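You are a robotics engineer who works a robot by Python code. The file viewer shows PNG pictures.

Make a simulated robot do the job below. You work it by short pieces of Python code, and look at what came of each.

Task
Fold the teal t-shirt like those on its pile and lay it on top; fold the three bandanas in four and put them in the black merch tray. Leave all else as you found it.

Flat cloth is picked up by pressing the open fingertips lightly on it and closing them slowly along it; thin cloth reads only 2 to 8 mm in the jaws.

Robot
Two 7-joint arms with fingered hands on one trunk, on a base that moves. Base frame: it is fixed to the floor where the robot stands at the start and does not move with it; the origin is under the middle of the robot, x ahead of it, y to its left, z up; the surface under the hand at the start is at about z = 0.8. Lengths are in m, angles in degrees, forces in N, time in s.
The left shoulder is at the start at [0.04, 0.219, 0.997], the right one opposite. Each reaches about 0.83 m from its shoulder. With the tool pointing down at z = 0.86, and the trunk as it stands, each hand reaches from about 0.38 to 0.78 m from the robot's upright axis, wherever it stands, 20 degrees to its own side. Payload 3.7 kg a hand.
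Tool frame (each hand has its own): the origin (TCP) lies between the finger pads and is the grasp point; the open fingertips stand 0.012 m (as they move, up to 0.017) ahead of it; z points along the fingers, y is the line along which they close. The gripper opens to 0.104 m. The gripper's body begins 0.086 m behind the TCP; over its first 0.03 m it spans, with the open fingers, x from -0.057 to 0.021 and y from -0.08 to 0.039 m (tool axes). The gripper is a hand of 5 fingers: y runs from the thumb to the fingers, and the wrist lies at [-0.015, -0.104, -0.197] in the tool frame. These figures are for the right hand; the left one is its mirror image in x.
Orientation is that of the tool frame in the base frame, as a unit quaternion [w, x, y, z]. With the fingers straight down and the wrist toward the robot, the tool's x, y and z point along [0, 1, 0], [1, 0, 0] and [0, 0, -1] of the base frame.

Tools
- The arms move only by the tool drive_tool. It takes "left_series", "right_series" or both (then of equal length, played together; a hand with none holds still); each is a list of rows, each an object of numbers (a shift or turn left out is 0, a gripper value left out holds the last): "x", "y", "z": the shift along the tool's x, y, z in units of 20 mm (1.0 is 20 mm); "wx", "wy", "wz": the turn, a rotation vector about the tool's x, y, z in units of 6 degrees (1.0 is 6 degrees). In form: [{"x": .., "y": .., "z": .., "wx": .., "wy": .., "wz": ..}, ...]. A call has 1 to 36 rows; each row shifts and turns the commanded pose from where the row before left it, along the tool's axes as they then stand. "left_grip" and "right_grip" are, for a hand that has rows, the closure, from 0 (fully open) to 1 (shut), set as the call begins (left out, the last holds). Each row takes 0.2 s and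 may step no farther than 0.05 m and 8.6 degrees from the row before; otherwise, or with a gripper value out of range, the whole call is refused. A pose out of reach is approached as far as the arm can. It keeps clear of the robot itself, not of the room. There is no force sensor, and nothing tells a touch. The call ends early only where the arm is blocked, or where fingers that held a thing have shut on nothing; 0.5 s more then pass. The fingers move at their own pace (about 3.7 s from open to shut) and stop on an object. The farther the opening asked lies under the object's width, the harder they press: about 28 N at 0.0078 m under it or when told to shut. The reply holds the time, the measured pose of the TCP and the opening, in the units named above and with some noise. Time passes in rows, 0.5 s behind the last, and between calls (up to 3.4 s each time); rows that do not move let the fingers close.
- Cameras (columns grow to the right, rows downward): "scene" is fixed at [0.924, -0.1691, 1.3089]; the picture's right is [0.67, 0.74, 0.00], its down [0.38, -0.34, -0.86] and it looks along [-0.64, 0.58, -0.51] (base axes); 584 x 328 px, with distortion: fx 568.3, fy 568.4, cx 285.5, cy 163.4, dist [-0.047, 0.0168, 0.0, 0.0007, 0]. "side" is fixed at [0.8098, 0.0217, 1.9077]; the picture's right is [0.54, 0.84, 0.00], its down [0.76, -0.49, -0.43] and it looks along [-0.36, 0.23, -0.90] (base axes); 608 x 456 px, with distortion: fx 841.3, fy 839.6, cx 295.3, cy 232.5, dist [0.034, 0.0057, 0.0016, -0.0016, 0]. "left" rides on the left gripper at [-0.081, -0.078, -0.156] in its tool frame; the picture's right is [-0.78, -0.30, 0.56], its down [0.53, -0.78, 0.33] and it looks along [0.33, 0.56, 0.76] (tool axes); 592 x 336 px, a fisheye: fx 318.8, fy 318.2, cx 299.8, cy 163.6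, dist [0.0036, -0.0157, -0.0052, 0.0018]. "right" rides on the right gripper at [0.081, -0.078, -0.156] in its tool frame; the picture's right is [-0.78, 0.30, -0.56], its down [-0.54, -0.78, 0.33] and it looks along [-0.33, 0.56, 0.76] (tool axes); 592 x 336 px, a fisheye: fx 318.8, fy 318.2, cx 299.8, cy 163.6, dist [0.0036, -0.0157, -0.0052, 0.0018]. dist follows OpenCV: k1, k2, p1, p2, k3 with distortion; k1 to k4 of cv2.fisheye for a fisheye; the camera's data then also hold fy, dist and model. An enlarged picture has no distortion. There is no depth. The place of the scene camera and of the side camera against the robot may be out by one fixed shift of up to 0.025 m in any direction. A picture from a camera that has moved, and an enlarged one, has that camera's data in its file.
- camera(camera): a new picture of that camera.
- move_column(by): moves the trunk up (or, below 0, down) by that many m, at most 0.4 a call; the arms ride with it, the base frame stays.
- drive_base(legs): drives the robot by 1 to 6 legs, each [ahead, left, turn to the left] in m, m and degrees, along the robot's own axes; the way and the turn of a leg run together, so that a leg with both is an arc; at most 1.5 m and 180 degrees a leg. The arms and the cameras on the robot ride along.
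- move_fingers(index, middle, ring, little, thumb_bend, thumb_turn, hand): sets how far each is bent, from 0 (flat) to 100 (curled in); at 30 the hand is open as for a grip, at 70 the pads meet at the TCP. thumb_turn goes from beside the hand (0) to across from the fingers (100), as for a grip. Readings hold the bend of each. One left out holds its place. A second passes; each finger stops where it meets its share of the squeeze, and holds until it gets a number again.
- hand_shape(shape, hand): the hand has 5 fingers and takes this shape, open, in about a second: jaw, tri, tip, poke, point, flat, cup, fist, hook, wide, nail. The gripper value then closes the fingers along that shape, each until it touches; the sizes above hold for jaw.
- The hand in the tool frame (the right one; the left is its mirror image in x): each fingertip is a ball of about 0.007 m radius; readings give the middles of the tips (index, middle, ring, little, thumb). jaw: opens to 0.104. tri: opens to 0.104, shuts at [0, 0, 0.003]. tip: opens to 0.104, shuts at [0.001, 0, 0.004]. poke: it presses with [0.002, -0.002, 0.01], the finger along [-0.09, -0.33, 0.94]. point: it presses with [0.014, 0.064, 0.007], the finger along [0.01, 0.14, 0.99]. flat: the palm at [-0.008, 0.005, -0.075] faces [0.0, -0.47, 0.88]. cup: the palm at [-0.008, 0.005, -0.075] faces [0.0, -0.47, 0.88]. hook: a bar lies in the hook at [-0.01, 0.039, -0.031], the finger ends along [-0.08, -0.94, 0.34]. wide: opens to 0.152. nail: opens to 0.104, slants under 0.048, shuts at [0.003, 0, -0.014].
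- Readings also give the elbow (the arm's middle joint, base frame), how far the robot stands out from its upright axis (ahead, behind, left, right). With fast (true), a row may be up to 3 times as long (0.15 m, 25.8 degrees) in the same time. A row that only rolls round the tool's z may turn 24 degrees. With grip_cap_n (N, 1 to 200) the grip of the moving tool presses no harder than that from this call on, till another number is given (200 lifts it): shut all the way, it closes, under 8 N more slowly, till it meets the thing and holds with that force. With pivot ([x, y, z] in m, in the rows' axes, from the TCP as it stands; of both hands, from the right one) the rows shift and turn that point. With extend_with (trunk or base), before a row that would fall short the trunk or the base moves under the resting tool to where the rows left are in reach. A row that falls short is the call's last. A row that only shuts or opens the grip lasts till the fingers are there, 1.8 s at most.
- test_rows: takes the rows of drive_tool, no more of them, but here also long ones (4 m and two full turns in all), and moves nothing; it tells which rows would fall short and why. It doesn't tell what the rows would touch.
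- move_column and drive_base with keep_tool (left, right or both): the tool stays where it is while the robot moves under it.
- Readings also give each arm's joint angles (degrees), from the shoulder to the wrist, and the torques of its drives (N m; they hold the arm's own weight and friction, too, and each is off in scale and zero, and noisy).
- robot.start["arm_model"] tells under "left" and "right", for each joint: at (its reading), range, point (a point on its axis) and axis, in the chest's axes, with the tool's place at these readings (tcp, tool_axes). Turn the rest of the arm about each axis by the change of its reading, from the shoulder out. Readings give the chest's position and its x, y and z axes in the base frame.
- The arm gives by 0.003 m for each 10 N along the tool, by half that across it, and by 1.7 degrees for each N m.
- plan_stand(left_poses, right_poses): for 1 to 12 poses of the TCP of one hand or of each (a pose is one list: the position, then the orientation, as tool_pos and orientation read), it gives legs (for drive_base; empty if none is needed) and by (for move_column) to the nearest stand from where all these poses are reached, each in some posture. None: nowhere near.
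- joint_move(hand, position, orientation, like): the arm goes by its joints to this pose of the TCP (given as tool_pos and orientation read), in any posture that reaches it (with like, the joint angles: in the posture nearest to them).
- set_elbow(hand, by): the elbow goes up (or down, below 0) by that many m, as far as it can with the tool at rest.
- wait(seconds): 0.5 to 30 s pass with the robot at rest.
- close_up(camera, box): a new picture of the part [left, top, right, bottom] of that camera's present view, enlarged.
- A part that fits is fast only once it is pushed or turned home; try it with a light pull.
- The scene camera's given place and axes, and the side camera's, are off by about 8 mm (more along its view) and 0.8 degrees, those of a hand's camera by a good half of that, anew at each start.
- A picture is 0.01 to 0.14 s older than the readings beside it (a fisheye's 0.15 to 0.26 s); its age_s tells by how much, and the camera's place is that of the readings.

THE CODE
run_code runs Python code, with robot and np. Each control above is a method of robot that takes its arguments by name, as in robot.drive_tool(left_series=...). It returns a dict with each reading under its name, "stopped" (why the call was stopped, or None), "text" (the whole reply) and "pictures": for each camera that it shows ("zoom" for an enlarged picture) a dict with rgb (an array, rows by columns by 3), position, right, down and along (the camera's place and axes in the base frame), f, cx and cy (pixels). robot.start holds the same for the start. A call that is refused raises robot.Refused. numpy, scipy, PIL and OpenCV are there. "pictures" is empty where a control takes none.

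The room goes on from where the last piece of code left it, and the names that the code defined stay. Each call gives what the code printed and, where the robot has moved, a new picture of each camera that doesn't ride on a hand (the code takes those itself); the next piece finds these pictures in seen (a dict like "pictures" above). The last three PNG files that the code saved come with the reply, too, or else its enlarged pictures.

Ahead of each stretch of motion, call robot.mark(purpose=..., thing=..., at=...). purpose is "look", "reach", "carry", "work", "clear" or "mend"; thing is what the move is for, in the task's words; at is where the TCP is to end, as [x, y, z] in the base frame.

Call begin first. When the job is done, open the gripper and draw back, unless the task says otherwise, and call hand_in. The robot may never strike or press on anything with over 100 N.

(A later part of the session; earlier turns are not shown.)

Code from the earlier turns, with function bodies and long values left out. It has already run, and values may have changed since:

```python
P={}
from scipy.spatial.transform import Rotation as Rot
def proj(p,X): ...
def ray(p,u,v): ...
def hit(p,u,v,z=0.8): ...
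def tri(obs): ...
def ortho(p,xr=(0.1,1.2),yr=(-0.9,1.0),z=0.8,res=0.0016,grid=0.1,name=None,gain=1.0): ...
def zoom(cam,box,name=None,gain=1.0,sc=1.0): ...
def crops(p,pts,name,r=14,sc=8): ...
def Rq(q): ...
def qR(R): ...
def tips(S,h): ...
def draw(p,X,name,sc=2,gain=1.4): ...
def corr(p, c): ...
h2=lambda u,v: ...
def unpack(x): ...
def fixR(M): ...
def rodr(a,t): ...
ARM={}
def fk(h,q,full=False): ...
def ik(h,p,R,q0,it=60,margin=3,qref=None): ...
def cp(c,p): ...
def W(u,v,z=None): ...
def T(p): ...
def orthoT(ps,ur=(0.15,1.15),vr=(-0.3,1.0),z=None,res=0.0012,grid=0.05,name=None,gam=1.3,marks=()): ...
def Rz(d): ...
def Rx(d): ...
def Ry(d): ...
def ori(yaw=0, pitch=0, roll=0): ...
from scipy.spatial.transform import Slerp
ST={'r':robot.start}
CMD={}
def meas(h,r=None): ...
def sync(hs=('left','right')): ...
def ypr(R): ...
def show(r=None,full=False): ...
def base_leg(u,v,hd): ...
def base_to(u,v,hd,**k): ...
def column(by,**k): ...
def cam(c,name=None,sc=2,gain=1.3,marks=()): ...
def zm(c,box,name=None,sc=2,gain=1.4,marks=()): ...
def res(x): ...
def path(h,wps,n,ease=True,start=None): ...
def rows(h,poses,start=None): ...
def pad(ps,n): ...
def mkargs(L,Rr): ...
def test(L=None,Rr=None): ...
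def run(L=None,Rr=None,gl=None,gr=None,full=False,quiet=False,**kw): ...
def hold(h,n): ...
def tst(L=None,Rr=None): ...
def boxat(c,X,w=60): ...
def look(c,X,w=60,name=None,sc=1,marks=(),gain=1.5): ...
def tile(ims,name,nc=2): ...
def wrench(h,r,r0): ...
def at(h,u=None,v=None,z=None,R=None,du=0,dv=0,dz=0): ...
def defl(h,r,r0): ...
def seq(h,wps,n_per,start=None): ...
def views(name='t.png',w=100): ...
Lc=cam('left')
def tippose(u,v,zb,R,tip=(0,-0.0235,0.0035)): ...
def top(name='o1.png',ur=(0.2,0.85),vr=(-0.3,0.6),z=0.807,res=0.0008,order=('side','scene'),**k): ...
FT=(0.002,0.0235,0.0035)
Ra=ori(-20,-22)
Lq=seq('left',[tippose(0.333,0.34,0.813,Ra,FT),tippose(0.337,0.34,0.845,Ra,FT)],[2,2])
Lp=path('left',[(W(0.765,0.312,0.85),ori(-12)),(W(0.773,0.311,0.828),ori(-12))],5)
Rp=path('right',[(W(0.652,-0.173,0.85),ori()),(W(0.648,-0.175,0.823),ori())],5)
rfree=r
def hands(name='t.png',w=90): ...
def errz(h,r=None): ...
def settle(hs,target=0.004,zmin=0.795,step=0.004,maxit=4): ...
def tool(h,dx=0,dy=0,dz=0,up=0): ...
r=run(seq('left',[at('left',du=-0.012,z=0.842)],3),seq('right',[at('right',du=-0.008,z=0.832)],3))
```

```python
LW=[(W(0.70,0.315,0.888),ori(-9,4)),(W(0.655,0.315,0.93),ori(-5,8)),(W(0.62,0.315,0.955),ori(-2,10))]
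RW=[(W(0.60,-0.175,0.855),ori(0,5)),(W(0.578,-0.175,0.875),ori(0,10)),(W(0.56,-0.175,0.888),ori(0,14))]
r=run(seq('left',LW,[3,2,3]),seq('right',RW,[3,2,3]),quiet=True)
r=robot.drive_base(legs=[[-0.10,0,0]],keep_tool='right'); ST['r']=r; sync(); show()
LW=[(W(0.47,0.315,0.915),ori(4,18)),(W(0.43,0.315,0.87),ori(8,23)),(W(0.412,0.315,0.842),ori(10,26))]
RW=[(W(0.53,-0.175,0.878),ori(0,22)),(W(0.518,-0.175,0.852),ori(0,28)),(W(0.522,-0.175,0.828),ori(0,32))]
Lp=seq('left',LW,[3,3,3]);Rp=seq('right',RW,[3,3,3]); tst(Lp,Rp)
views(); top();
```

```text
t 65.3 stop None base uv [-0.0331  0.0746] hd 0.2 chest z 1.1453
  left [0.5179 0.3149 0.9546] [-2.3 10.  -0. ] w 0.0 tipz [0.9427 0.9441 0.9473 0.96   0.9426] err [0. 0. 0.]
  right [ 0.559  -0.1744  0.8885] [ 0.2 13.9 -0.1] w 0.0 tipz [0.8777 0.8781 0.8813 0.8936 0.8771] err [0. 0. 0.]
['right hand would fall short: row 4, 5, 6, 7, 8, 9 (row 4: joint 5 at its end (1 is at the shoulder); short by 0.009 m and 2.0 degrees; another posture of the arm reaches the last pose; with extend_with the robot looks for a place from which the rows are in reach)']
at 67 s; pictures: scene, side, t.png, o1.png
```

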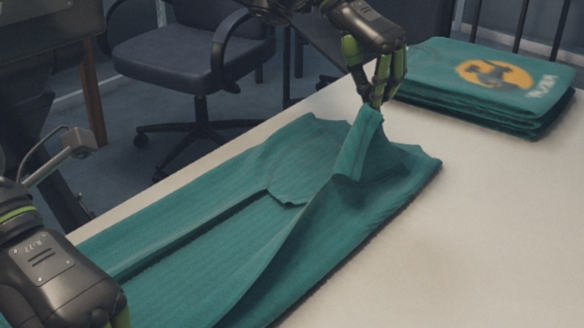

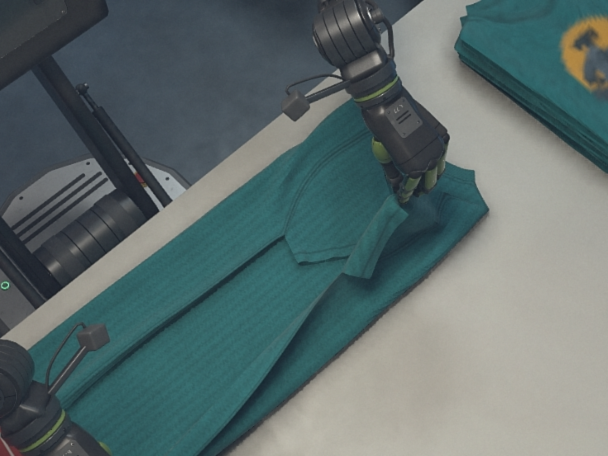

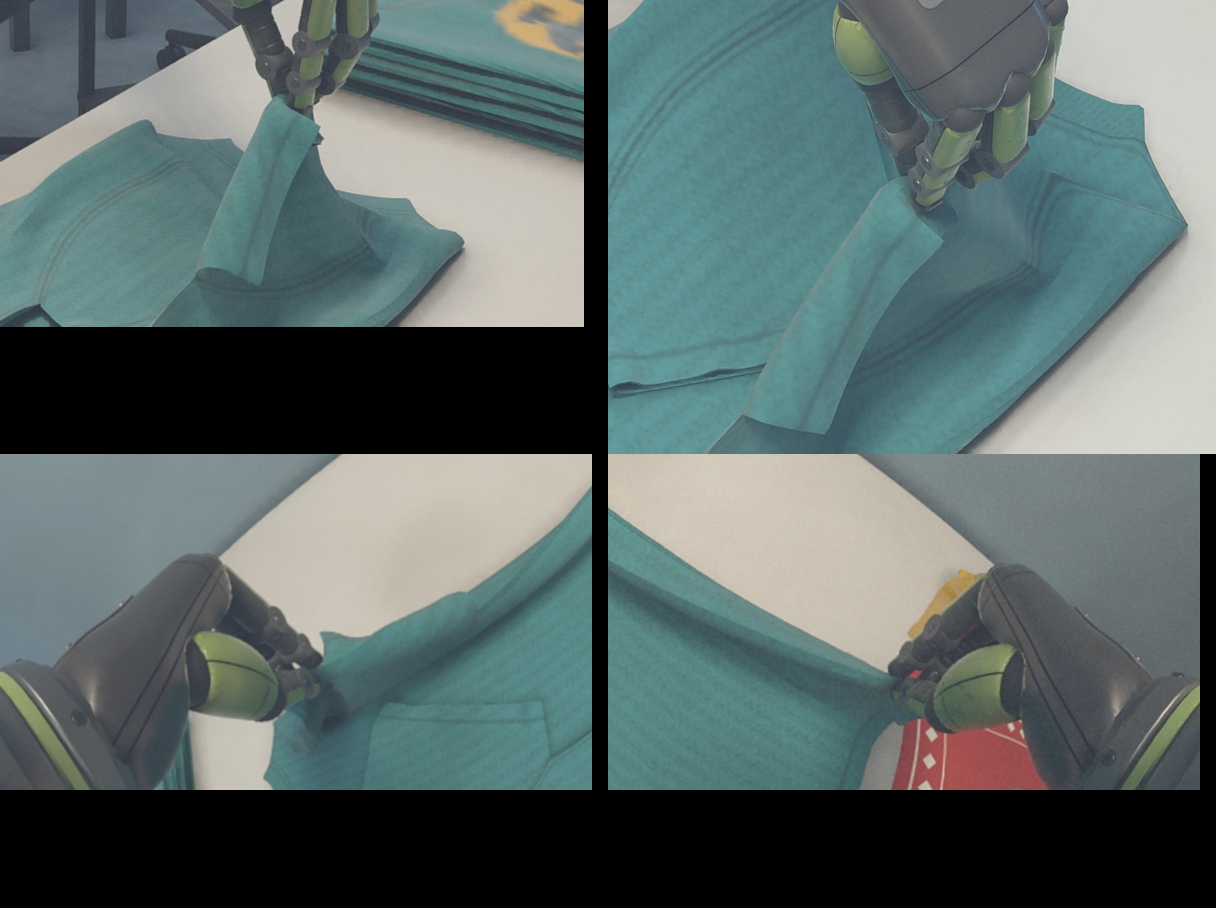

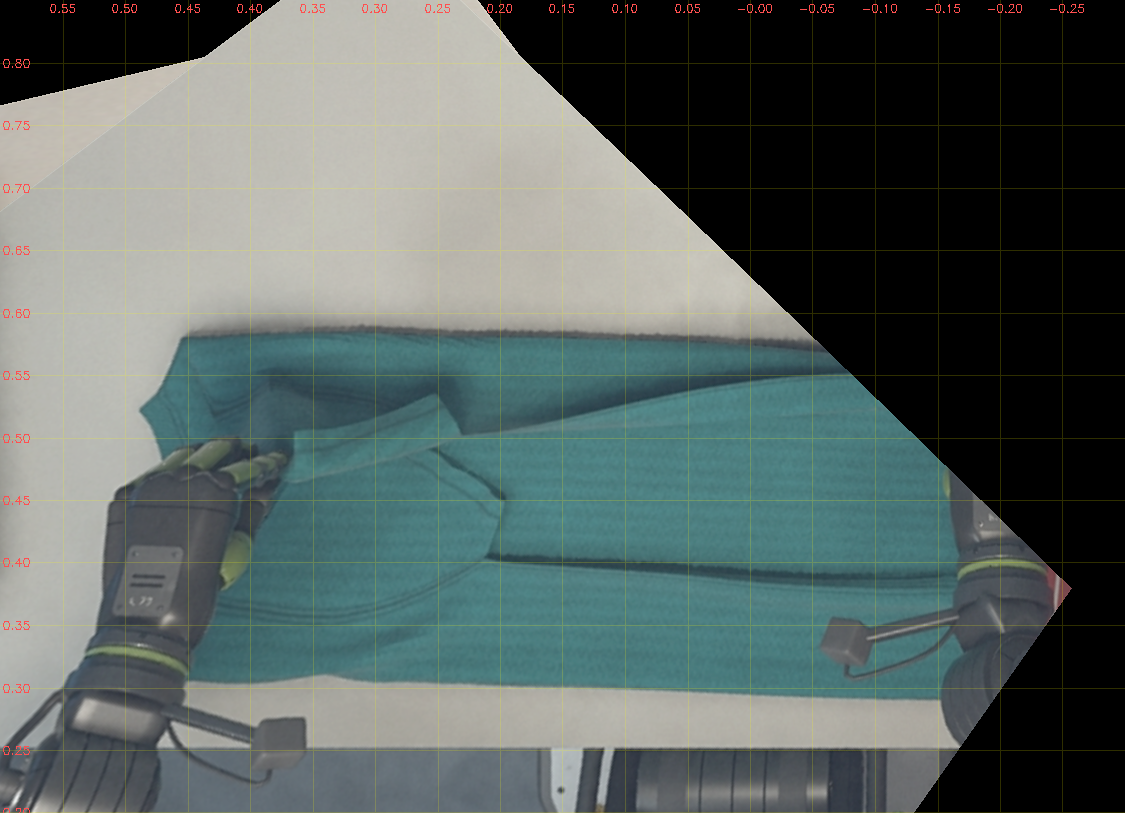

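```python
RW=[(W(0.533,-0.175,0.876),ori(0,16)),(W(0.521,-0.175,0.852),ori(0,17)),(W(0.524,-0.175,0.828),ori(0,17))]
LW=[(W(0.47,0.315,0.915),ori(4,18)),(W(0.432,0.315,0.87),ori(8,23)),(W(0.414,0.315,0.845),ori(10,26))]
Lp=seq('left',LW,[3,3,3]);Rp=seq('right',RW,[3,3,3]); t=tst(Lp,Rp)
if 'short' not in t['text']:
    r=run(Lp,Rp,full=True); views(); top();
```

```text
['every row is in reach']
t 68.9 stop None base uv [-0.033   0.0746] hd 0.2 chest z 1.145
  left [0.4137 0.3148 0.8449] [10.1 26.1  0.1] w 0.0 tipz [0.8345 0.8347 0.8377 0.8496 0.8308] err [-0.3 -0.2 -0.1]
    q [9.2, 49.5, -37.7, 132.5, -12.8, -73.7, 68.2] tau [6.29, 5.41, 4.2, 3.91, -1.2, 0.28, -0.02] bend [68.0, 71.0, 72.0, 72.0, 70.0, 100.0] elb [0.0547 0.5272 0.936 ]
  right [ 0.5239 -0.175   0.828 ] [ 0.1 16.9 -0.3] w 0.0 tipz [0.8182 0.8182 0.8209 0.8332 0.8162] err [-0.1  0.  -0. ]
    q [56.0, 56.8, -76.8, 107.2, -163.7, 52.8, -107.5] tau [14.32, 3.88, 6.41, 1.09, -0.61, -0.35, -0.07] bend [69.0, 71.0, 72.0, 72.0, 71.0, 100.0] elb [ 0.1669 -0.3994  1.043 ]
at 69 s; pictures: scene, side, t.png, o1.png
```

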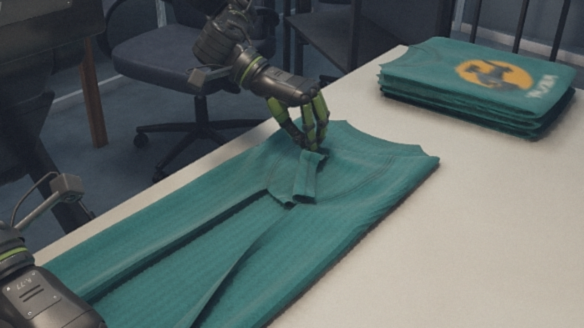

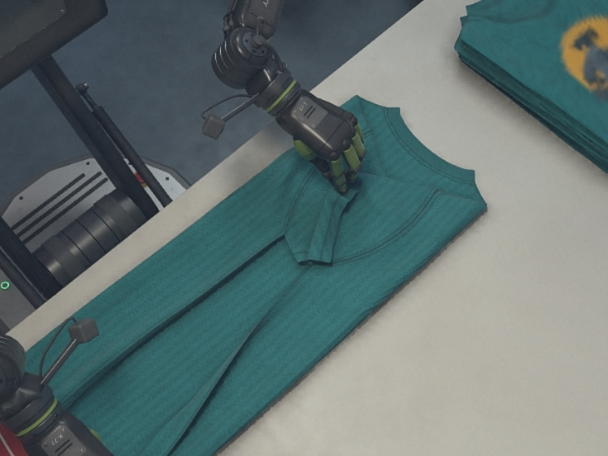

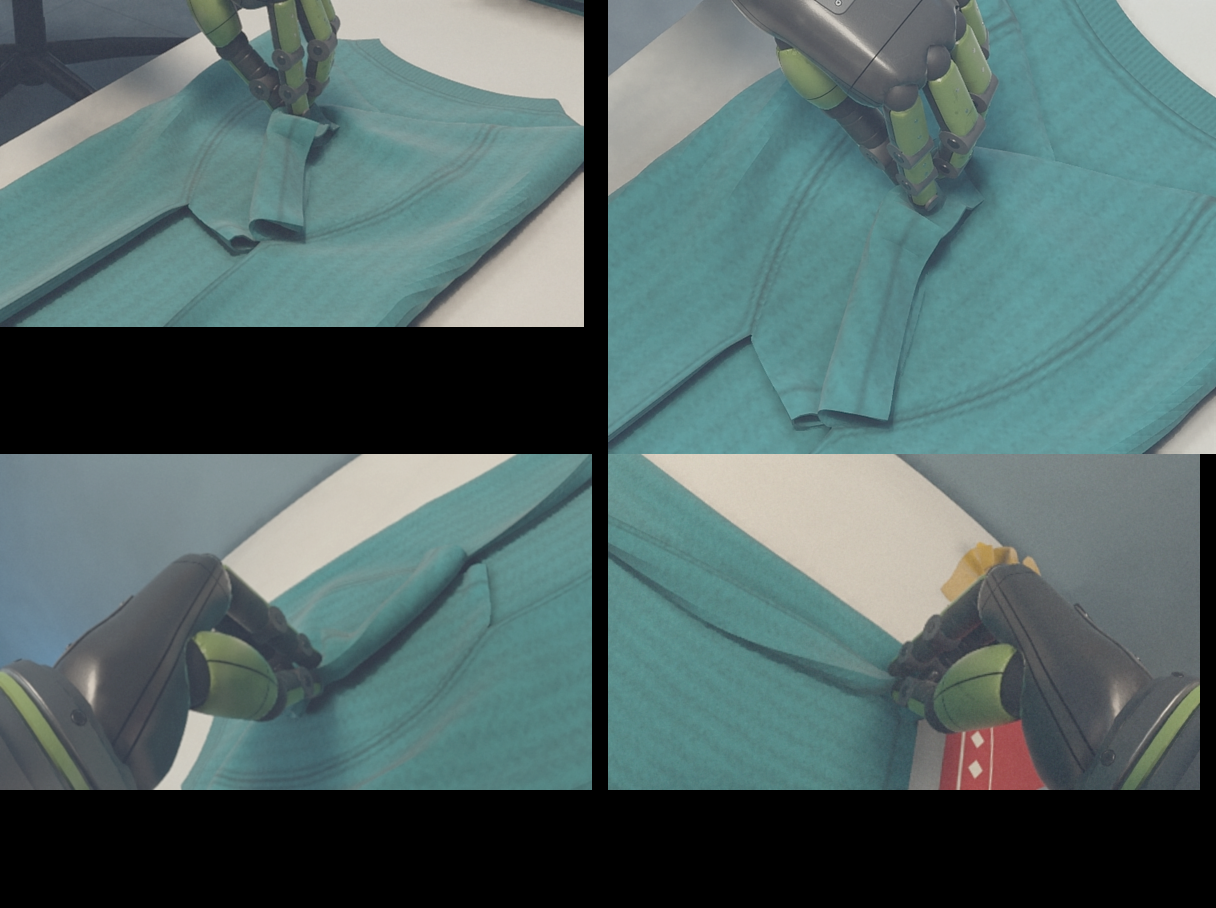

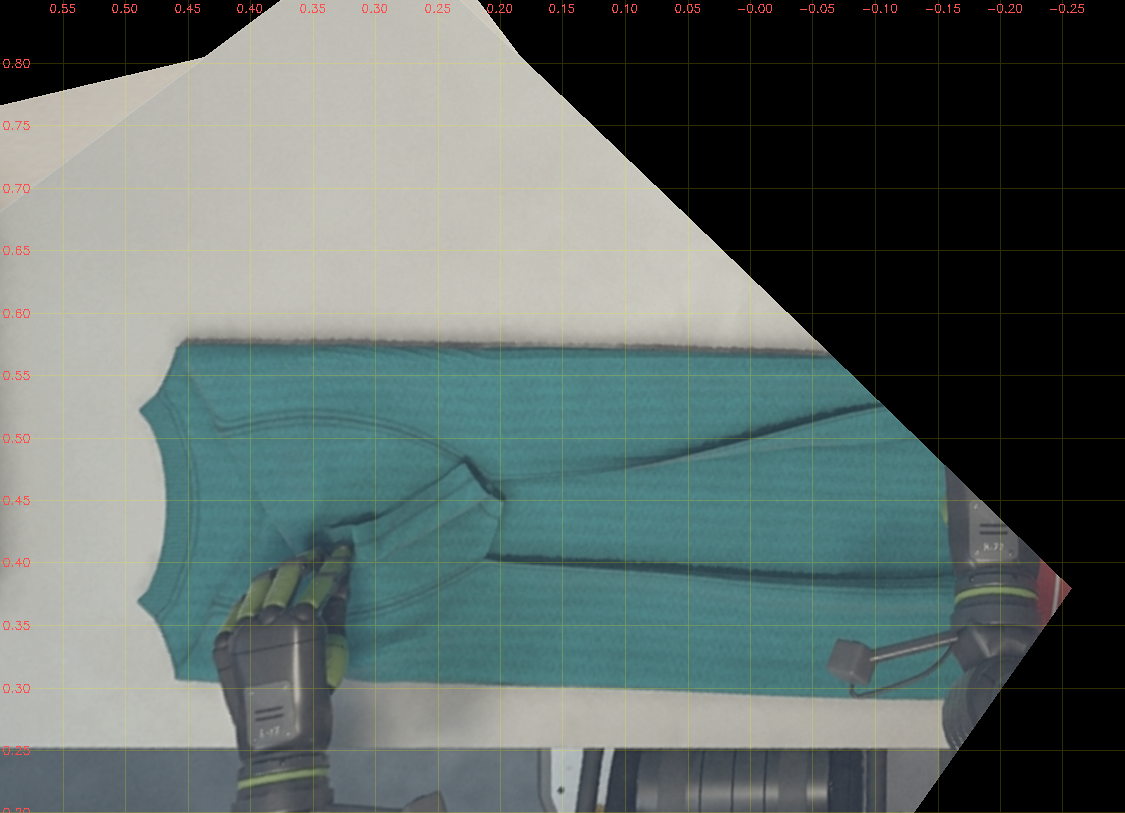

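```python
robot.mark(purpose='clear',thing='teal t-shirt',at=list(W(0.31,0.30,0.845)))
FTL=(0.004,0.021,0.004); FTR=(-0.004,0.021,0.004)
Lp=seq('left',[tippose(0.427,0.32,0.831,ori(8,10),FTL),tippose(0.40,0.316,0.826,ori(5,-4),FTL),tippose(0.36,0.308,0.825,ori(2,-12),FTL),tippose(0.33,0.303,0.827,ori(0,-18),FTL)],[5,3,3,3])
Rp=seq('right',[tippose(0.536,-0.176,0.816,ori(0,6),FTR),tippose(0.513,-0.176,0.812,ori(0,-4),FTR),tippose(0.48,-0.176,0.811,ori(0,-10),FTR),tippose(0.455,-0.176,0.812,ori(0,-12),FTR)],[5,3,3,3])
t=tst(Lp,Rp)
if 'short' not in t['text']:
    r=run(Lp,Rp,gl=0.72,gr=0.72,full=True); views(); top();
```

```text
['every row is in reach']
t 72.4 stop None base uv [-0.033   0.0746] hd 0.2 chest z 1.1444
  left [0.3111 0.2987 0.8448] [ -0.1 -17.7   0.1] w 0.0311 tipz [0.8271 0.8286 0.8308 0.8414 0.8419] err [-0.1 -0.3  0.5]
    q [25.4, 51.8, -33.1, 133.7, 46.3, -100.4, 52.9] tau [7.33, 5.7, 4.67, 2.47, -0.47, 0.32, -0.02] bend [59.0, 59.0, 59.0, 58.0, 58.0, 100.0] elb [0.1073 0.5364 0.9671]
  right [ 0.4346 -0.1718  0.8271] [  0.1 -11.9  -0.1] w 0.032 tipz [0.8116 0.8125 0.815  0.8265 0.8222] err [-0.7  0.2 -0.2]
    q [65.6, 58.1, -78.9, 110.4, -126.2, 70.5, -123.8] tau [15.15, 3.01, 5.53, -0.12, -0.32, -0.18, -0.01] bend [59.0, 59.0, 59.0, 59.0, 57.0, 100.0] elb [ 0.1773 -0.4033  1.0719]
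at 72 s; pictures: scene, side, t.png, o1.png
```

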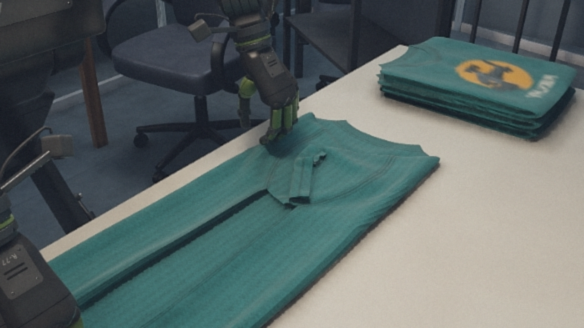

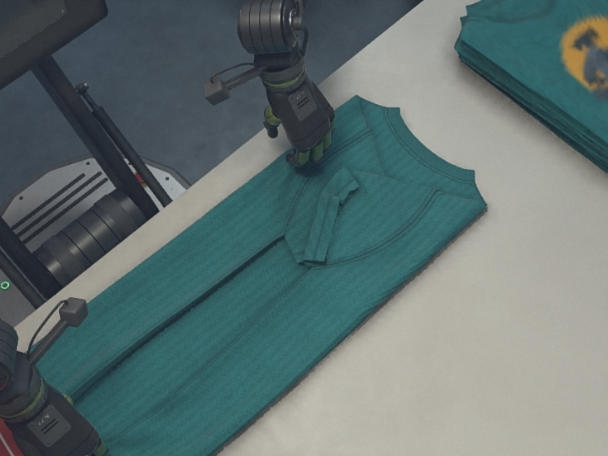

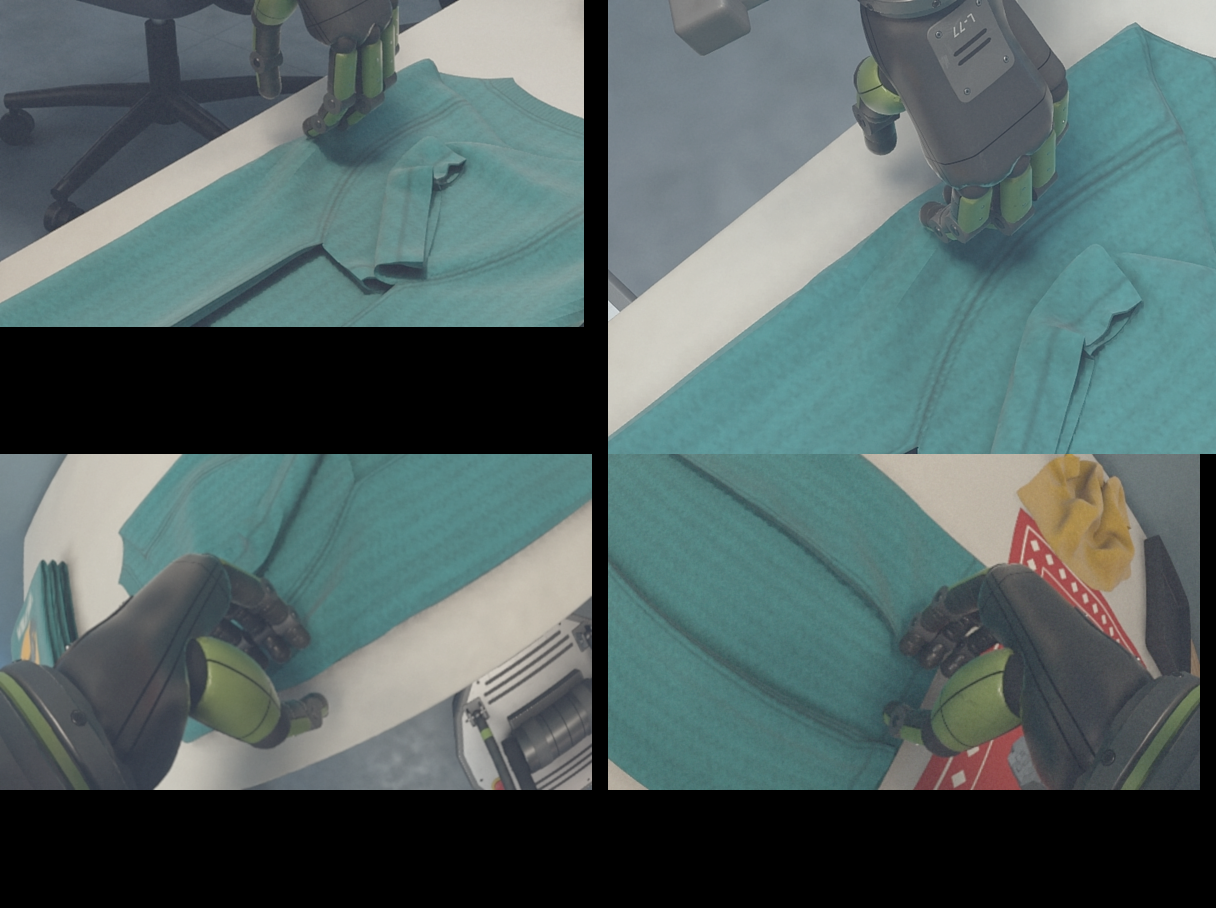

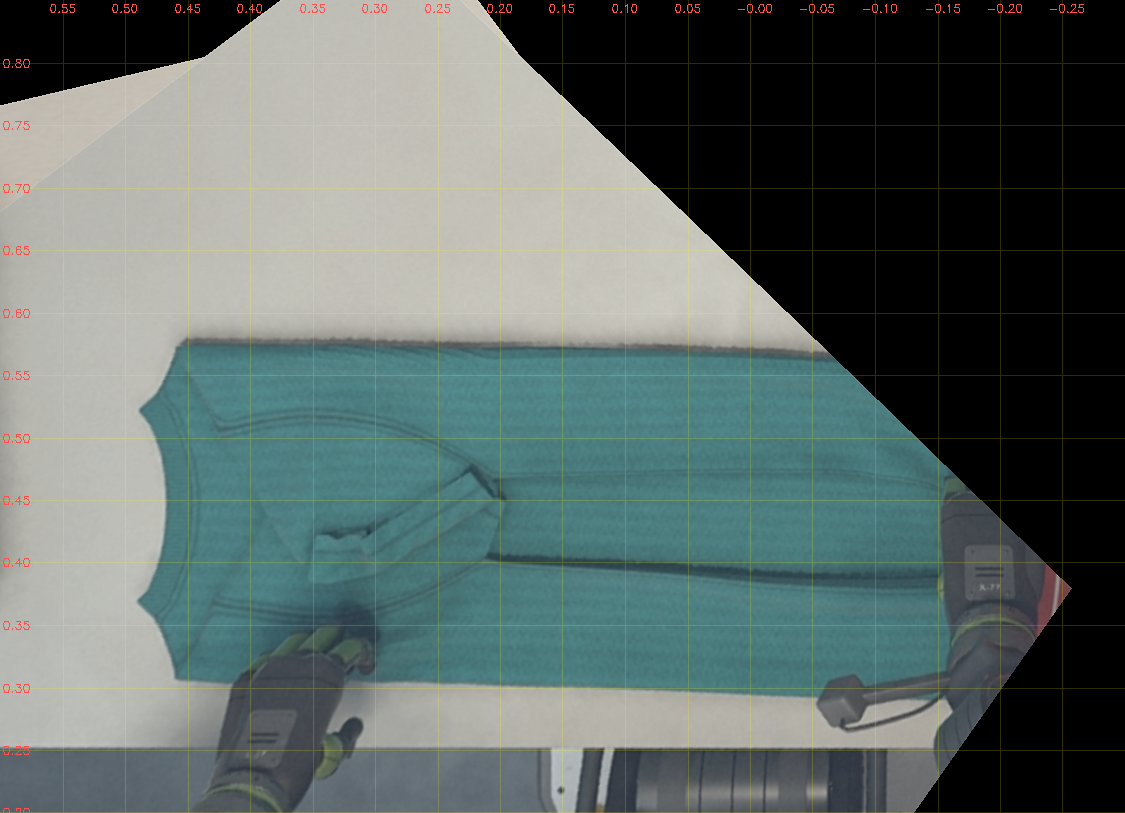

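```python
X=W(0.43,0.29,0.82)
za,a=look('scene',X,55,sc=1); zb,b=look('side',X,55,sc=1)
Rc=cam('right')
tile([a,b,look('right',CMD['right'][0],130)[1],orthoT(Rc,(0.25,0.75),(-0.4,0.1),z=0.803,res=0.0009)],'t.png')
```

```text
at 72 s; pictures: t.png
```

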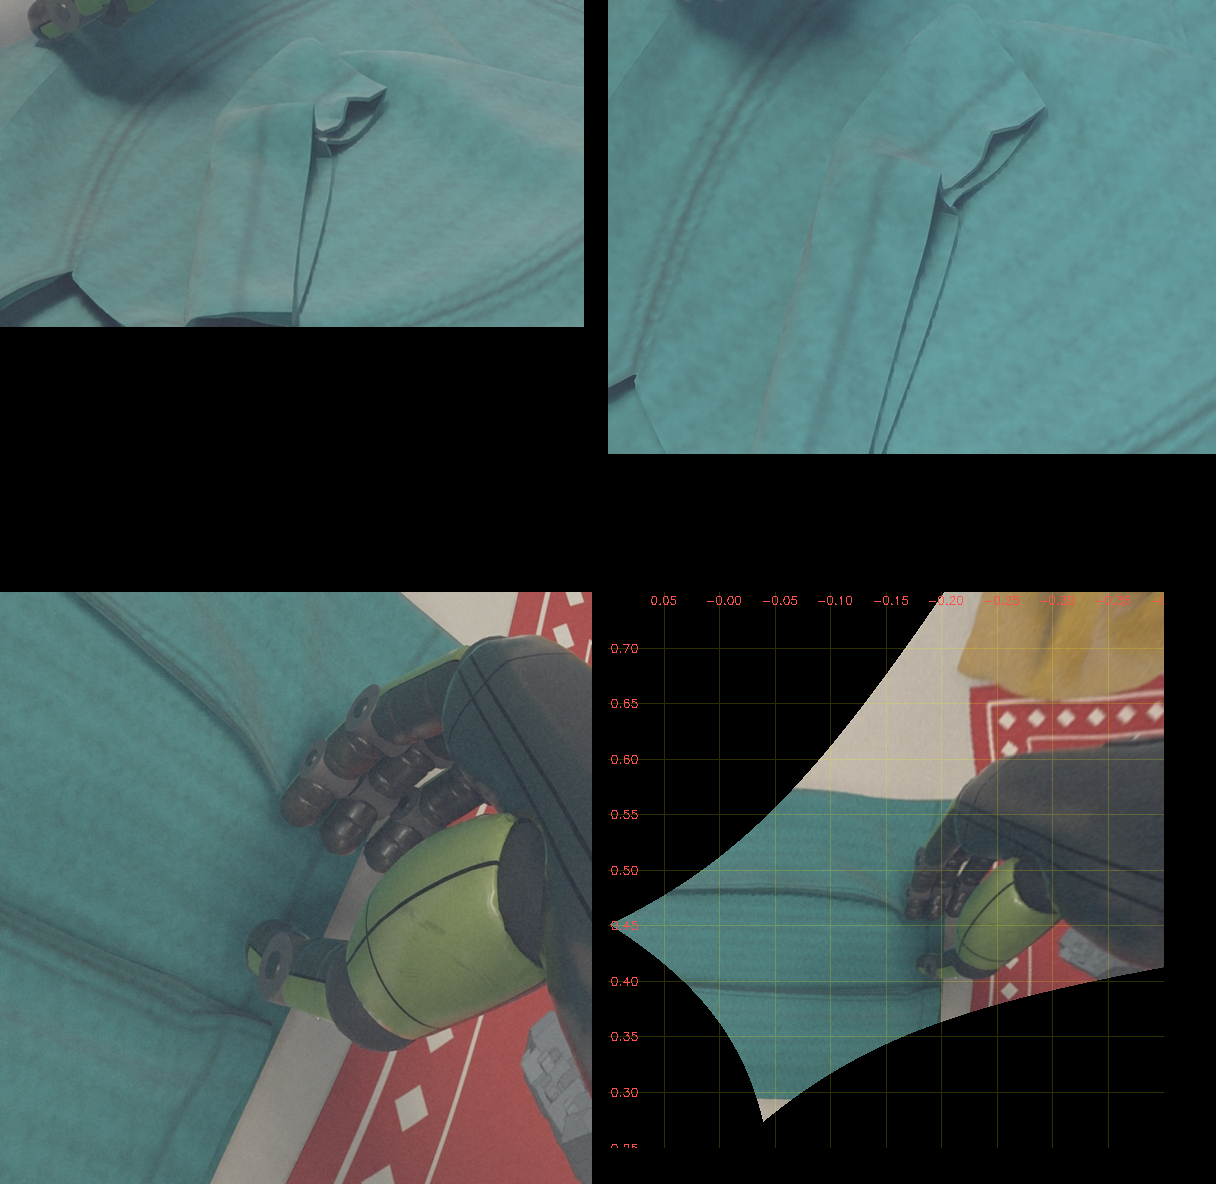

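```python
print(T(tri([(za,386,89),(zb,437,108)])[0]),T(tri([(za,314,103),(zb,333,174)])[0]))
def basepose(r=None):
    b=(r or ST['r'])['robot x, y, heading']; return np.array([b[0],b[1],0.]),Rz(b[2])
def rel(pose,B,dz=0):
    """pose as seen from stance B=(u,v,hd) -> same relative pose from present stance"""
    t,Rb=basepose(); Rv=Rz(B[2]+11); M=Rb@Rv.T
    return (t+M@(pose[0]-W(B[0],B[1],0))-[0,0,dz],M@pose[1])
def chestpose(pose,B,zc=1.144):
    Rv=Rz(B[2]+11); return Rv.T@(pose[0]-W(B[0],B[1],zc)),Rv.T@pose[1]
def track(h,poses,q0=None,B=None,zc=1.144):
    q=np.array(ST['r'][h+'_joint angles'] if q0 is None else q0,float); out=[]
    for ps in poses:
        p,R=chestpose(ps,B,zc); p0,R_0=fk(h,q); n=max(1,int(np.linalg.norm(p-p0)/0.08),int(np.degrees(Rot.from_matrix(R@R_0.T).magnitude())/20))
        sl=Slerp([0,1],Rot.from_matrix([R_0,R]))
        for i in range(1,n+1): q,ep,er=ik(h,p0+(p-p0)*i/n,sl(i/n).as_matrix(),q,it=30,margin=1)
        m=np.minimum(q-ARM[h]['rng'][:,0],ARM[h]['rng'][:,1]-q)
        out.append((q.copy(),ep,er,m.min(),m.argmin()+1))
    return out
def pr(out): print('   ',' | '.join(('m%d(j%d)'%(o[3],o[4]) if o[1]<0.003 and o[2]<1.5 else 'X%.0f(j%d)'%(o[1]*1000,o[4])) for o in out))
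for hd in [0,20,35,45,60]:
  for ub in [0.05,-0.05]:
    print('hd',hd,'ub',ub)
    dv=[-0.1,0,0.1,0.2,0.3,0.4,0.5,0.6,0.7]
    B=(ub,0,hd)
    pr(track('left',[(W(0.325,v,0.82),ori(90)) for v in dv[::-1]],B=B)[::-1])
    pr(track('right',[(W(0.545,v,0.82),ori(90)) for v in dv],B=B))
```

```text
[0.4292 0.3387 0.8238] [0.4286 0.3    0.8366]
hd 0 ub 0.05
    X75(j2) | X15(j7) | X29(j6) | X38(j6) | X10(j6) | m2(j6) | m17(j4) | m32(j4) | m43(j2)
    X43(j7) | X37(j7) | X34(j7) | X39(j7) | X102(j2) | X195(j2) | X323(j2) | X448(j2) | X621(j2)
hd 0 ub -0.05
    X14(j2) | X7(j7) | X7(j7) | X1(j7) | m1(j6) | m1(j6) | m11(j6) | m26(j6) | m37(j6)
    X62(j7) | X57(j7) | X52(j7) | X57(j7) | X99(j2) | X187(j2) | X282(j2) | X413(j2) | X589(j2)
hd 20 ub 0.05
    X112(j2) | X9(j2) | X18(j6) | X11(j6) | m1(j6) | X3(j6) | m6(j6) | m19(j6) | m32(j6)
    X38(j7) | X29(j7) | X22(j7) | X20(j7) | X26(j7) | X28(j7) | X133(j2) | X218(j2) | X326(j2)
hd 20 ub -0.05
    X177(j2) | X29(j2) | m5(j6) | m2(j6) | m1(j6) | m1(j6) | m8(j6) | m20(j6) | m35(j6)
    X49(j7) | X43(j7) | X40(j7) | X48(j7) | X53(j7) | X88(j2) | X190(j2) | X306(j2) | X426(j2)
hd 35 ub 0.05
    X193(j2) | X75(j2) | X2(j7) | m3(j6) | m1(j6) | m1(j6) | m7(j6) | m20(j6) | m34(j6)
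    X43(j7) | X26(j7) | X15(j7) | X10(j7) | X12(j7) | X24(j7) | X73(j2) | X165(j2) | X282(j2)
hd 35 ub -0.05
    X272(j2) | X142(j2) | X9(j2) | m1(j6) | m1(j6) | m2(j6) | m13(j6) | m27(j6) | m5(j4)
    X49(j7) | X38(j7) | X32(j7) | X30(j7) | X38(j7) | X74(j4) | X133(j7) | X227(j7) | X320(j2)
hd 45 ub 0.05
    X237(j2) | X130(j2) | X18(j2) | m2(j6) | m1(j6) | m1(j6) | m10(j6) | m23(j6) | m41(j6)
    X43(j7) | X27(j7) | X12(j7) | X4(j7) | X4(j7) | X12(j7) | X31(j7) | X107(j7) | X187(j7)
hd 45 ub -0.05
    X322(j2) | X207(j2) | X87(j2) | m1(j6) | m1(j6) | m9(j6) | m20(j6) | m26(j2) | X38(j4)
    X57(j7) | X38(j7) | X30(j7) | X26(j7) | X27(j7) | X38(j7) | X80(j4) | X185(j4) | X287(j4)
hd 60 ub 0.05
    X284(j2) | X190(j2) | X89(j2) | m1(j6) | m1(j6) | m8(j6) | m19(j6) | m25(j2) | X26(j2)
    m13(j7) | m20(j4) | m22(j4) | m18(j1) | m4(j1) | X74(j1) | X202(j1) | X337(j1) | X470(j1)
hd 60 ub -0.05
    X346(j2) | X281(j2) | X192(j2) | X102(j2) | X11(j2) | m5(j2) | m3(j2) | X36(j2) | X84(j2)
    X49(j7) | X40(j7) | X125(j3) | X24(j7) | X20(j7) | X24(j7) | X36(j7) | X99(j7) | X206(j7)
at 72 s; pictures: none, as the robot has not moved
```

```python
qRn=[65,58,-79,110,54,-70,56]
dv=[0,0.1,0.2,0.3,0.4,0.5,0.6,0.7]
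for zc in [1.144,1.225]:
  for hd,ub in [(30,0.05),(45,0.05),(45,0.0),(60,0.07)]:
    print('zc',zc,'hd',hd,'ub',ub)
    B=(ub,0,hd)
    pr(track('left',[(W(0.325,v,0.82),ori(90)) for v in dv[::-1]],B=B,zc=zc)[::-1])
    pr(track('right',[(W(0.545,v,0.82),ori(90)) for v in dv],q0=qRn,B=B,zc=zc))
print('opposite yaws')
dv=[-0.35,-0.25,-0.15,0,0.15,0.25,0.35]
for zc in [1.144,1.225]:
  for ub in [0.0,0.05]:
    B=(ub,0,0)
    pr(track('left',[(W(0.545,v,0.82),ori(-90)) for v in dv[::-1]],B=B,zc=zc)[::-1])
    pr(track('right',[(W(0.325,v,0.82),ori(90)) for v in dv],q0=qRn,B=B,zc=zc))
```

```text
zc 1.144 hd 30 ub 0.05
    X45(j2) | X7(j6) | m1(j7) | m1(j6) | m1(j6) | m6(j6) | m19(j6) | m32(j6)
    m36(j4) | m43(j4) | m57(j4) | m38(j2) | m11(j2) | X93(j2) | X207(j2) | X323(j2)
zc 1.144 hd 45 ub 0.05
    X130(j2) | X18(j2) | m2(j6) | m1(j6) | m1(j6) | m10(j6) | m23(j6) | m41(j6)
    m26(j4) | m31(j4) | m42(j4) | m59(j4) | m42(j2) | X26(j4) | X131(j2) | X244(j2)
zc 1.144 hd 45 ub 0.0
    X162(j2) | X42(j2) | m1(j6) | m1(j6) | m2(j6) | m14(j6) | m28(j6) | m8(j4)
    m37(j4) | m42(j4) | m52(j4) | m61(j2) | m39(j2) | X58(j4) | X159(j2) | X268(j2)
zc 1.144 hd 60 ub 0.07
    X871(j1) | X828(j1) | X799(j1) | X790(j1) | X801(j1) | X846(j1) | X1159(j1) | X12(j4)
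    m16(j4) | m18(j4) | m26(j4) | m40(j4) | m51(j6) | m42(j2) | X46(j4) | X152(j4)
zc 1.225 hd 30 ub 0.05
    X83(j2) | X11(j2) | m1(j6) | X19(j6) | m2(j6) | m15(j6) | m28(j6) | m42(j6)
    m44(j4) | m51(j4) | m54(j2) | m34(j2) | X25(j2) | X124(j2) | X239(j2) | X355(j2)
zc 1.225 hd 45 ub 0.05
    X108(j2) | X26(j2) | m1(j6) | X7(j6) | m8(j6) | m20(j6) | m33(j6) | m23(j4)
    m35(j4) | m39(j4) | m50(j4) | m58(j2) | m38(j2) | X57(j4) | X167(j2) | X281(j2)
zc 1.225 hd 45 ub 0.0
    X765(j1) | X748(j1) | X744(j1) | X752(j1) | X775(j1) | X824(j1) | X824(j4) | X23(j4)
    m45(j4) | m50(j4) | m61(j4) | m56(j2) | m23(j4) | X88(j4) | X193(j4) | X302(j4)
zc 1.225 hd 60 ub 0.07
    X104(j2) | X30(j2) | X17(j6) | m3(j6) | m14(j6) | m27(j6) | m24(j2) | X34(j4)
    m26(j4) | m27(j4) | m35(j4) | m48(j4) | m62(j2) | m38(j4) | X65(j4) | X172(j4)
opposite yaws
    X256(j2) | X142(j2) | m10(j2) | m36(j2) | m35(j6) | m29(j6) | m22(j6)
    m38(j4) | m26(j4) | m21(j4) | m25(j4) | m30(j2) | m12(j2) | X91(j2)
    X154(j2) | X54(j2) | m19(j2) | m42(j2) | m38(j6) | m32(j6) | m24(j6)
    m29(j4) | m17(j4) | m11(j4) | m16(j4) | m30(j2) | m12(j2) | X78(j2)
    X232(j2) | X115(j2) | X9(j2) | m30(j2) | m39(j6) | m33(j6) | m15(j4)
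    m44(j5) | m35(j4) | m30(j4) | m34(j4) | m30(j2) | m11(j2) | X122(j2)
    X197(j2) | X116(j2) | m15(j2) | m38(j2) | m42(j6) | m37(j6) | m30(j6)
    m38(j4) | m26(j4) | m21(j4) | m25(j4) | m30(j2) | m12(j2) | X94(j2)
at 72 s; pictures: none, as the robot has not moved
```

```python
robot.mark(purpose='reach',thing='teal t-shirt',at=list(W(0.32,-0.17,0.83)))
Lp=path('left',[(W(0.33,0.30,0.88),ori(-6,-14)),(W(0.44,0.24,0.95),ori(-45,-3)),(W(0.50,0.13,0.96),ori(-75,0))],12)
Rp=path('right',[(W(0.437,-0.172,0.87),ori(2,-8)),(W(0.43,-0.14,1.0),ori(15,0))],12)
t=tst(Lp,Rp)
r=run(Lp,Rp,gl=0.62,gr=0.62)
Rc1=cam('right','r.png')
r=base_to(0.0,-0.03,0)
Rc2=cam('right'); Lc=cam('left')
tile([draw(Rc2,[],None,1),draw(Lc,[],None,1)],'t.png')
top();
```

```text
['every row is in reach']
Traceback (most recent call last):
  File "code45", line 6, in <module>
    r=run(Lp,Rp,gl=0.62,gr=0.62)
  File "code13", line 58, in run
    r=robot.drive_tool(**k,**kw); ST['r']=r
Refused: row 6 steps farther than a row can; nothing moved
at 72 s; pictures: scene, side
```

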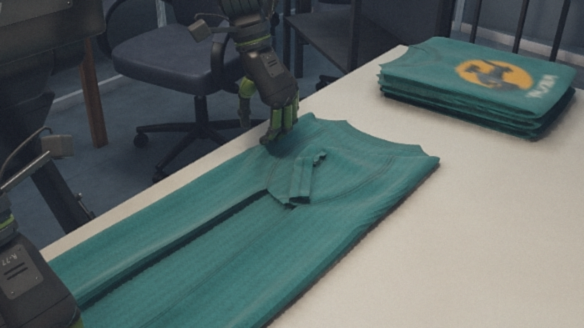

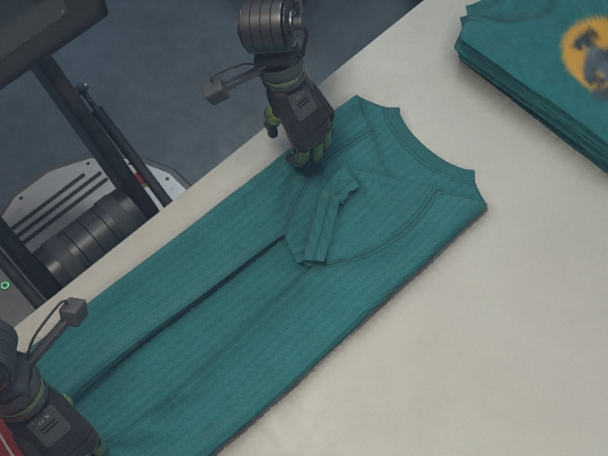

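```python
def okrows(h,ps,vmax=0.045,amax=8.2,start=None):
    return all(0.02*np.linalg.norm([w['x'],w['y'],w['z']])<=vmax and 6*np.linalg.norm([w['wx'],w['wy'],w['wz']])<=amax for w in rows(h,ps,start))
def paths(LW=None,RW=None,vmax=0.045,nmin=2):
    for n in range(nmin,80):
        L=path('left',LW,n) if LW else None; R=path('right',RW,n) if RW else None
        if (not L or okrows('left',L,vmax)) and (not R or okrows('right',R,vmax)): return L,R
def go(LW=None,RW=None,vmax=0.045,nmin=2,**k):
    L,R=paths(LW,RW,vmax,nmin); t=robot.test_rows(**mkargs(L,R))
    if 'short' in t['text']:
        print([l for l in t['text'].split('\n') if 'fingertips' not in l]); raise RuntimeError('not in reach')
    return run(L,R,**k)
r=go([(W(0.33,0.30,0.88),ori(-6,-14)),(W(0.44,0.24,0.95),ori(-45,-3)),(W(0.50,0.13,0.96),ori(-75,0))],[(W(0.437,-0.172,0.87),ori(2,-8)),(W(0.43,-0.14,1.0),ori(15,0))],gl=0.62,gr=0.62)
Rc1=cam('right','r.png')
r=base_to(0.0,-0.03,0)
Rc2=cam('right'); Lc=cam('left')
tile([draw(Rc2,[],None,1),draw(Lc,[],None,1)],'t.png')
top();
```

```text
t 76.3 stop None base uv [-0.033   0.0746] hd 0.2 chest z 1.1461
  left [0.5003 0.1304 0.9596] [-74.8  -0.1  -0.1] w 0.04 tipz [0.9487 0.9483 0.9518 0.9651 0.9498] err [ 0.3  0.4 -0.4]
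  right [ 0.4301 -0.141   0.9997] [15.   0.2 -0. ] w 0.0409 tipz [0.9886 0.9888 0.993  1.0048 0.9906] err [ 0.1 -1.  -0.3]
t 78.1 stop None base uv [-0.0024 -0.0313] hd 0.2 chest z 1.1459
  left [0.5333 0.025  0.9598] [-74.8  -0.1  -0.1] w 0.04 tipz [0.9489 0.9485 0.952  0.9653 0.95  ] err [0. 0. 0.]
  right [ 0.4629 -0.2459  0.9995] [15.   0.2  0.1] w 0.0409 tipz [0.9884 0.9886 0.9927 1.0045 0.9904] err [0. 0. 0.]
at 78 s; pictures: scene, side, r.png, t.png, o1.png
```

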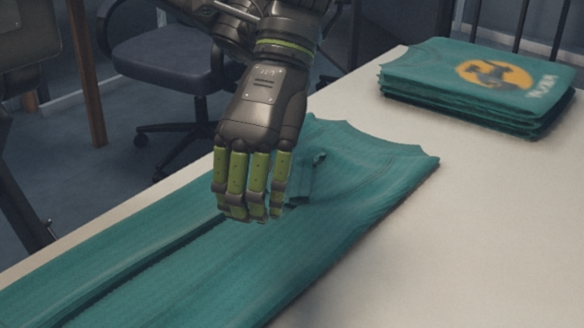

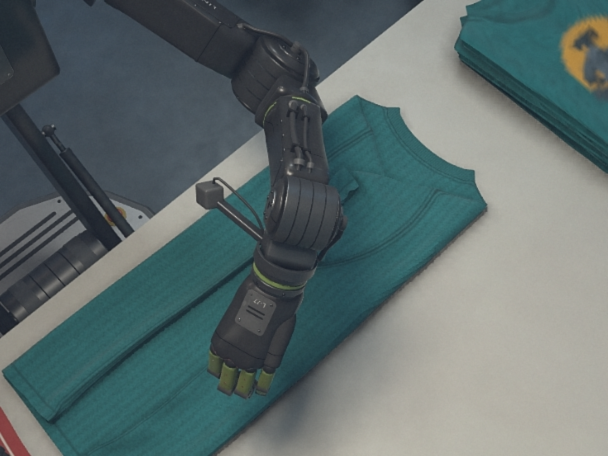

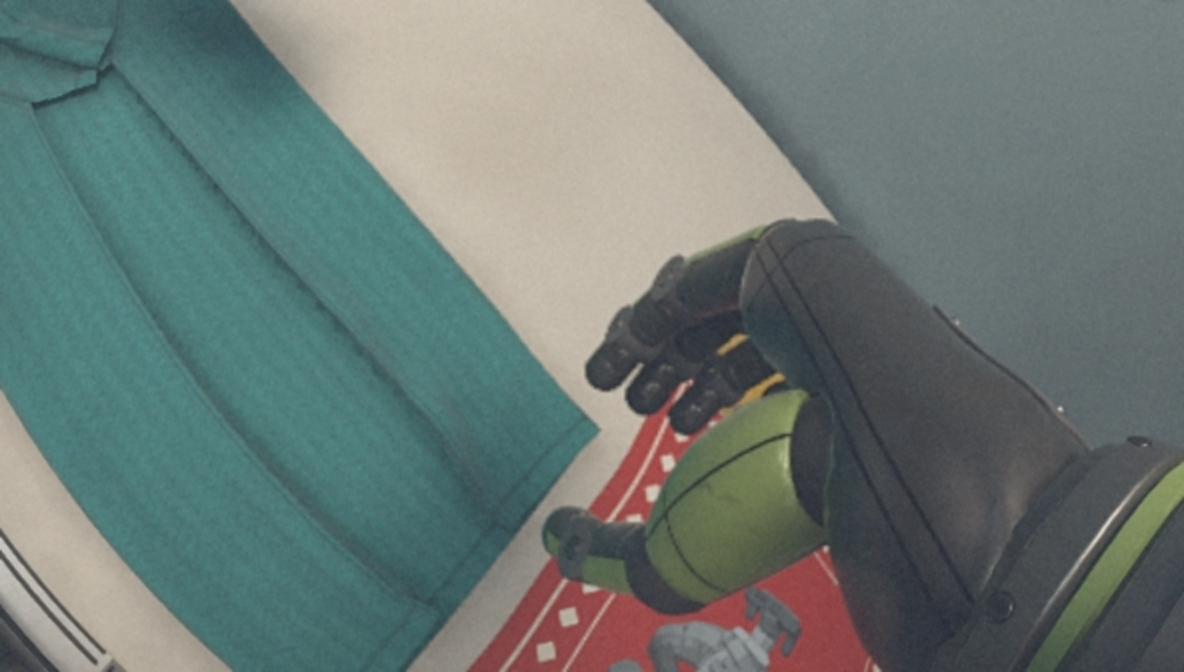

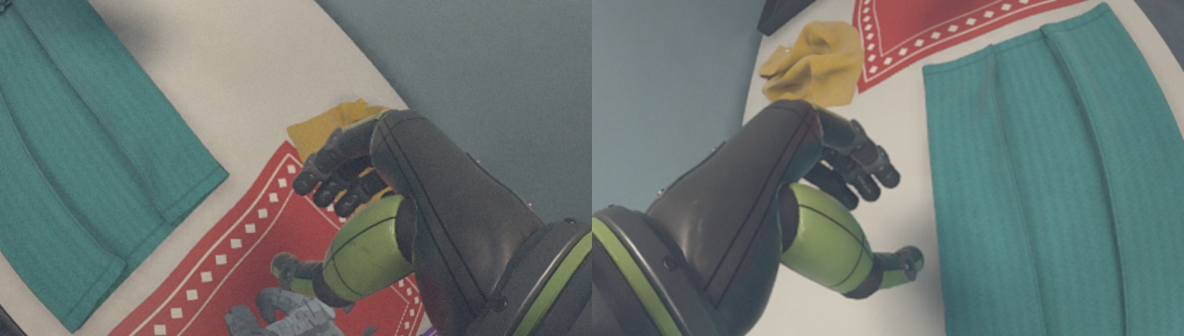

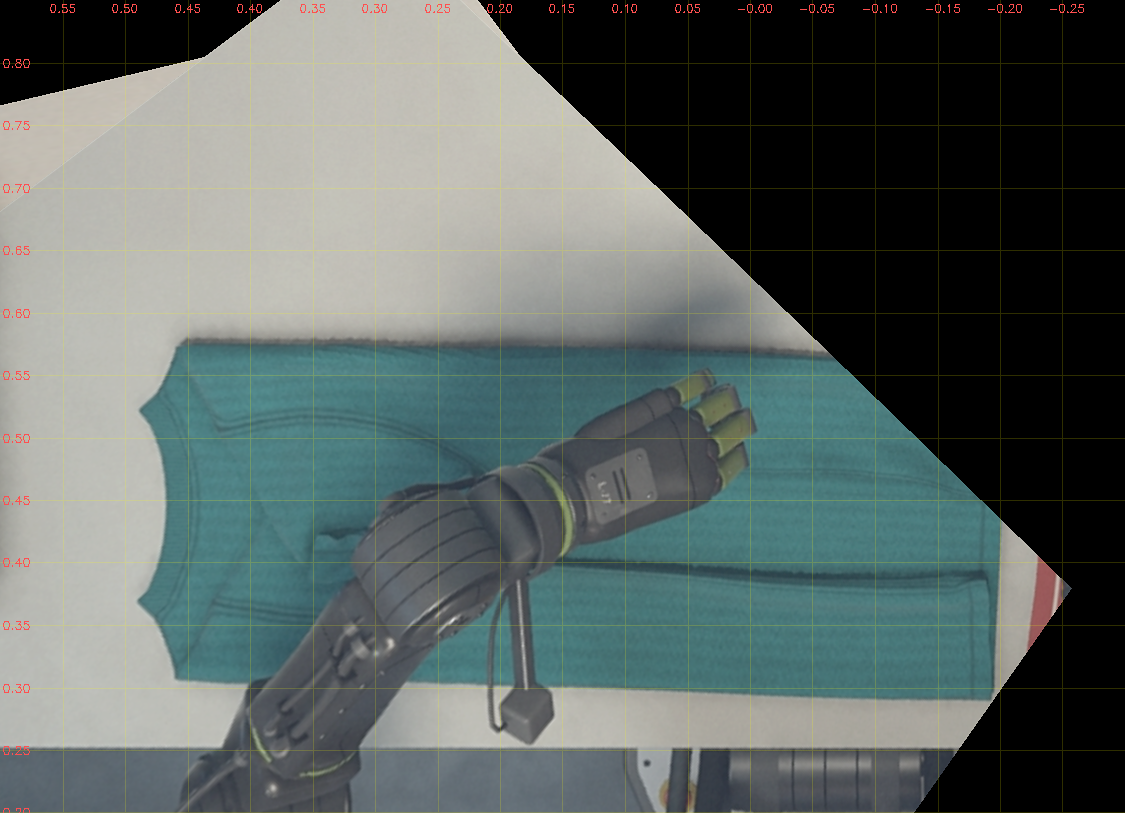

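```python
k=dict(ur=(0.22,0.8),vr=(-0.65,-0.05),z=0.803,res=0.001)
tile([orthoT(Rc1,**k),orthoT(Rc2,**k),orthoT(Lc,**k),orthoT(cp('right',P['right']),**k)],'o1.png')
```

```text
at 78 s; pictures: o1.png
```

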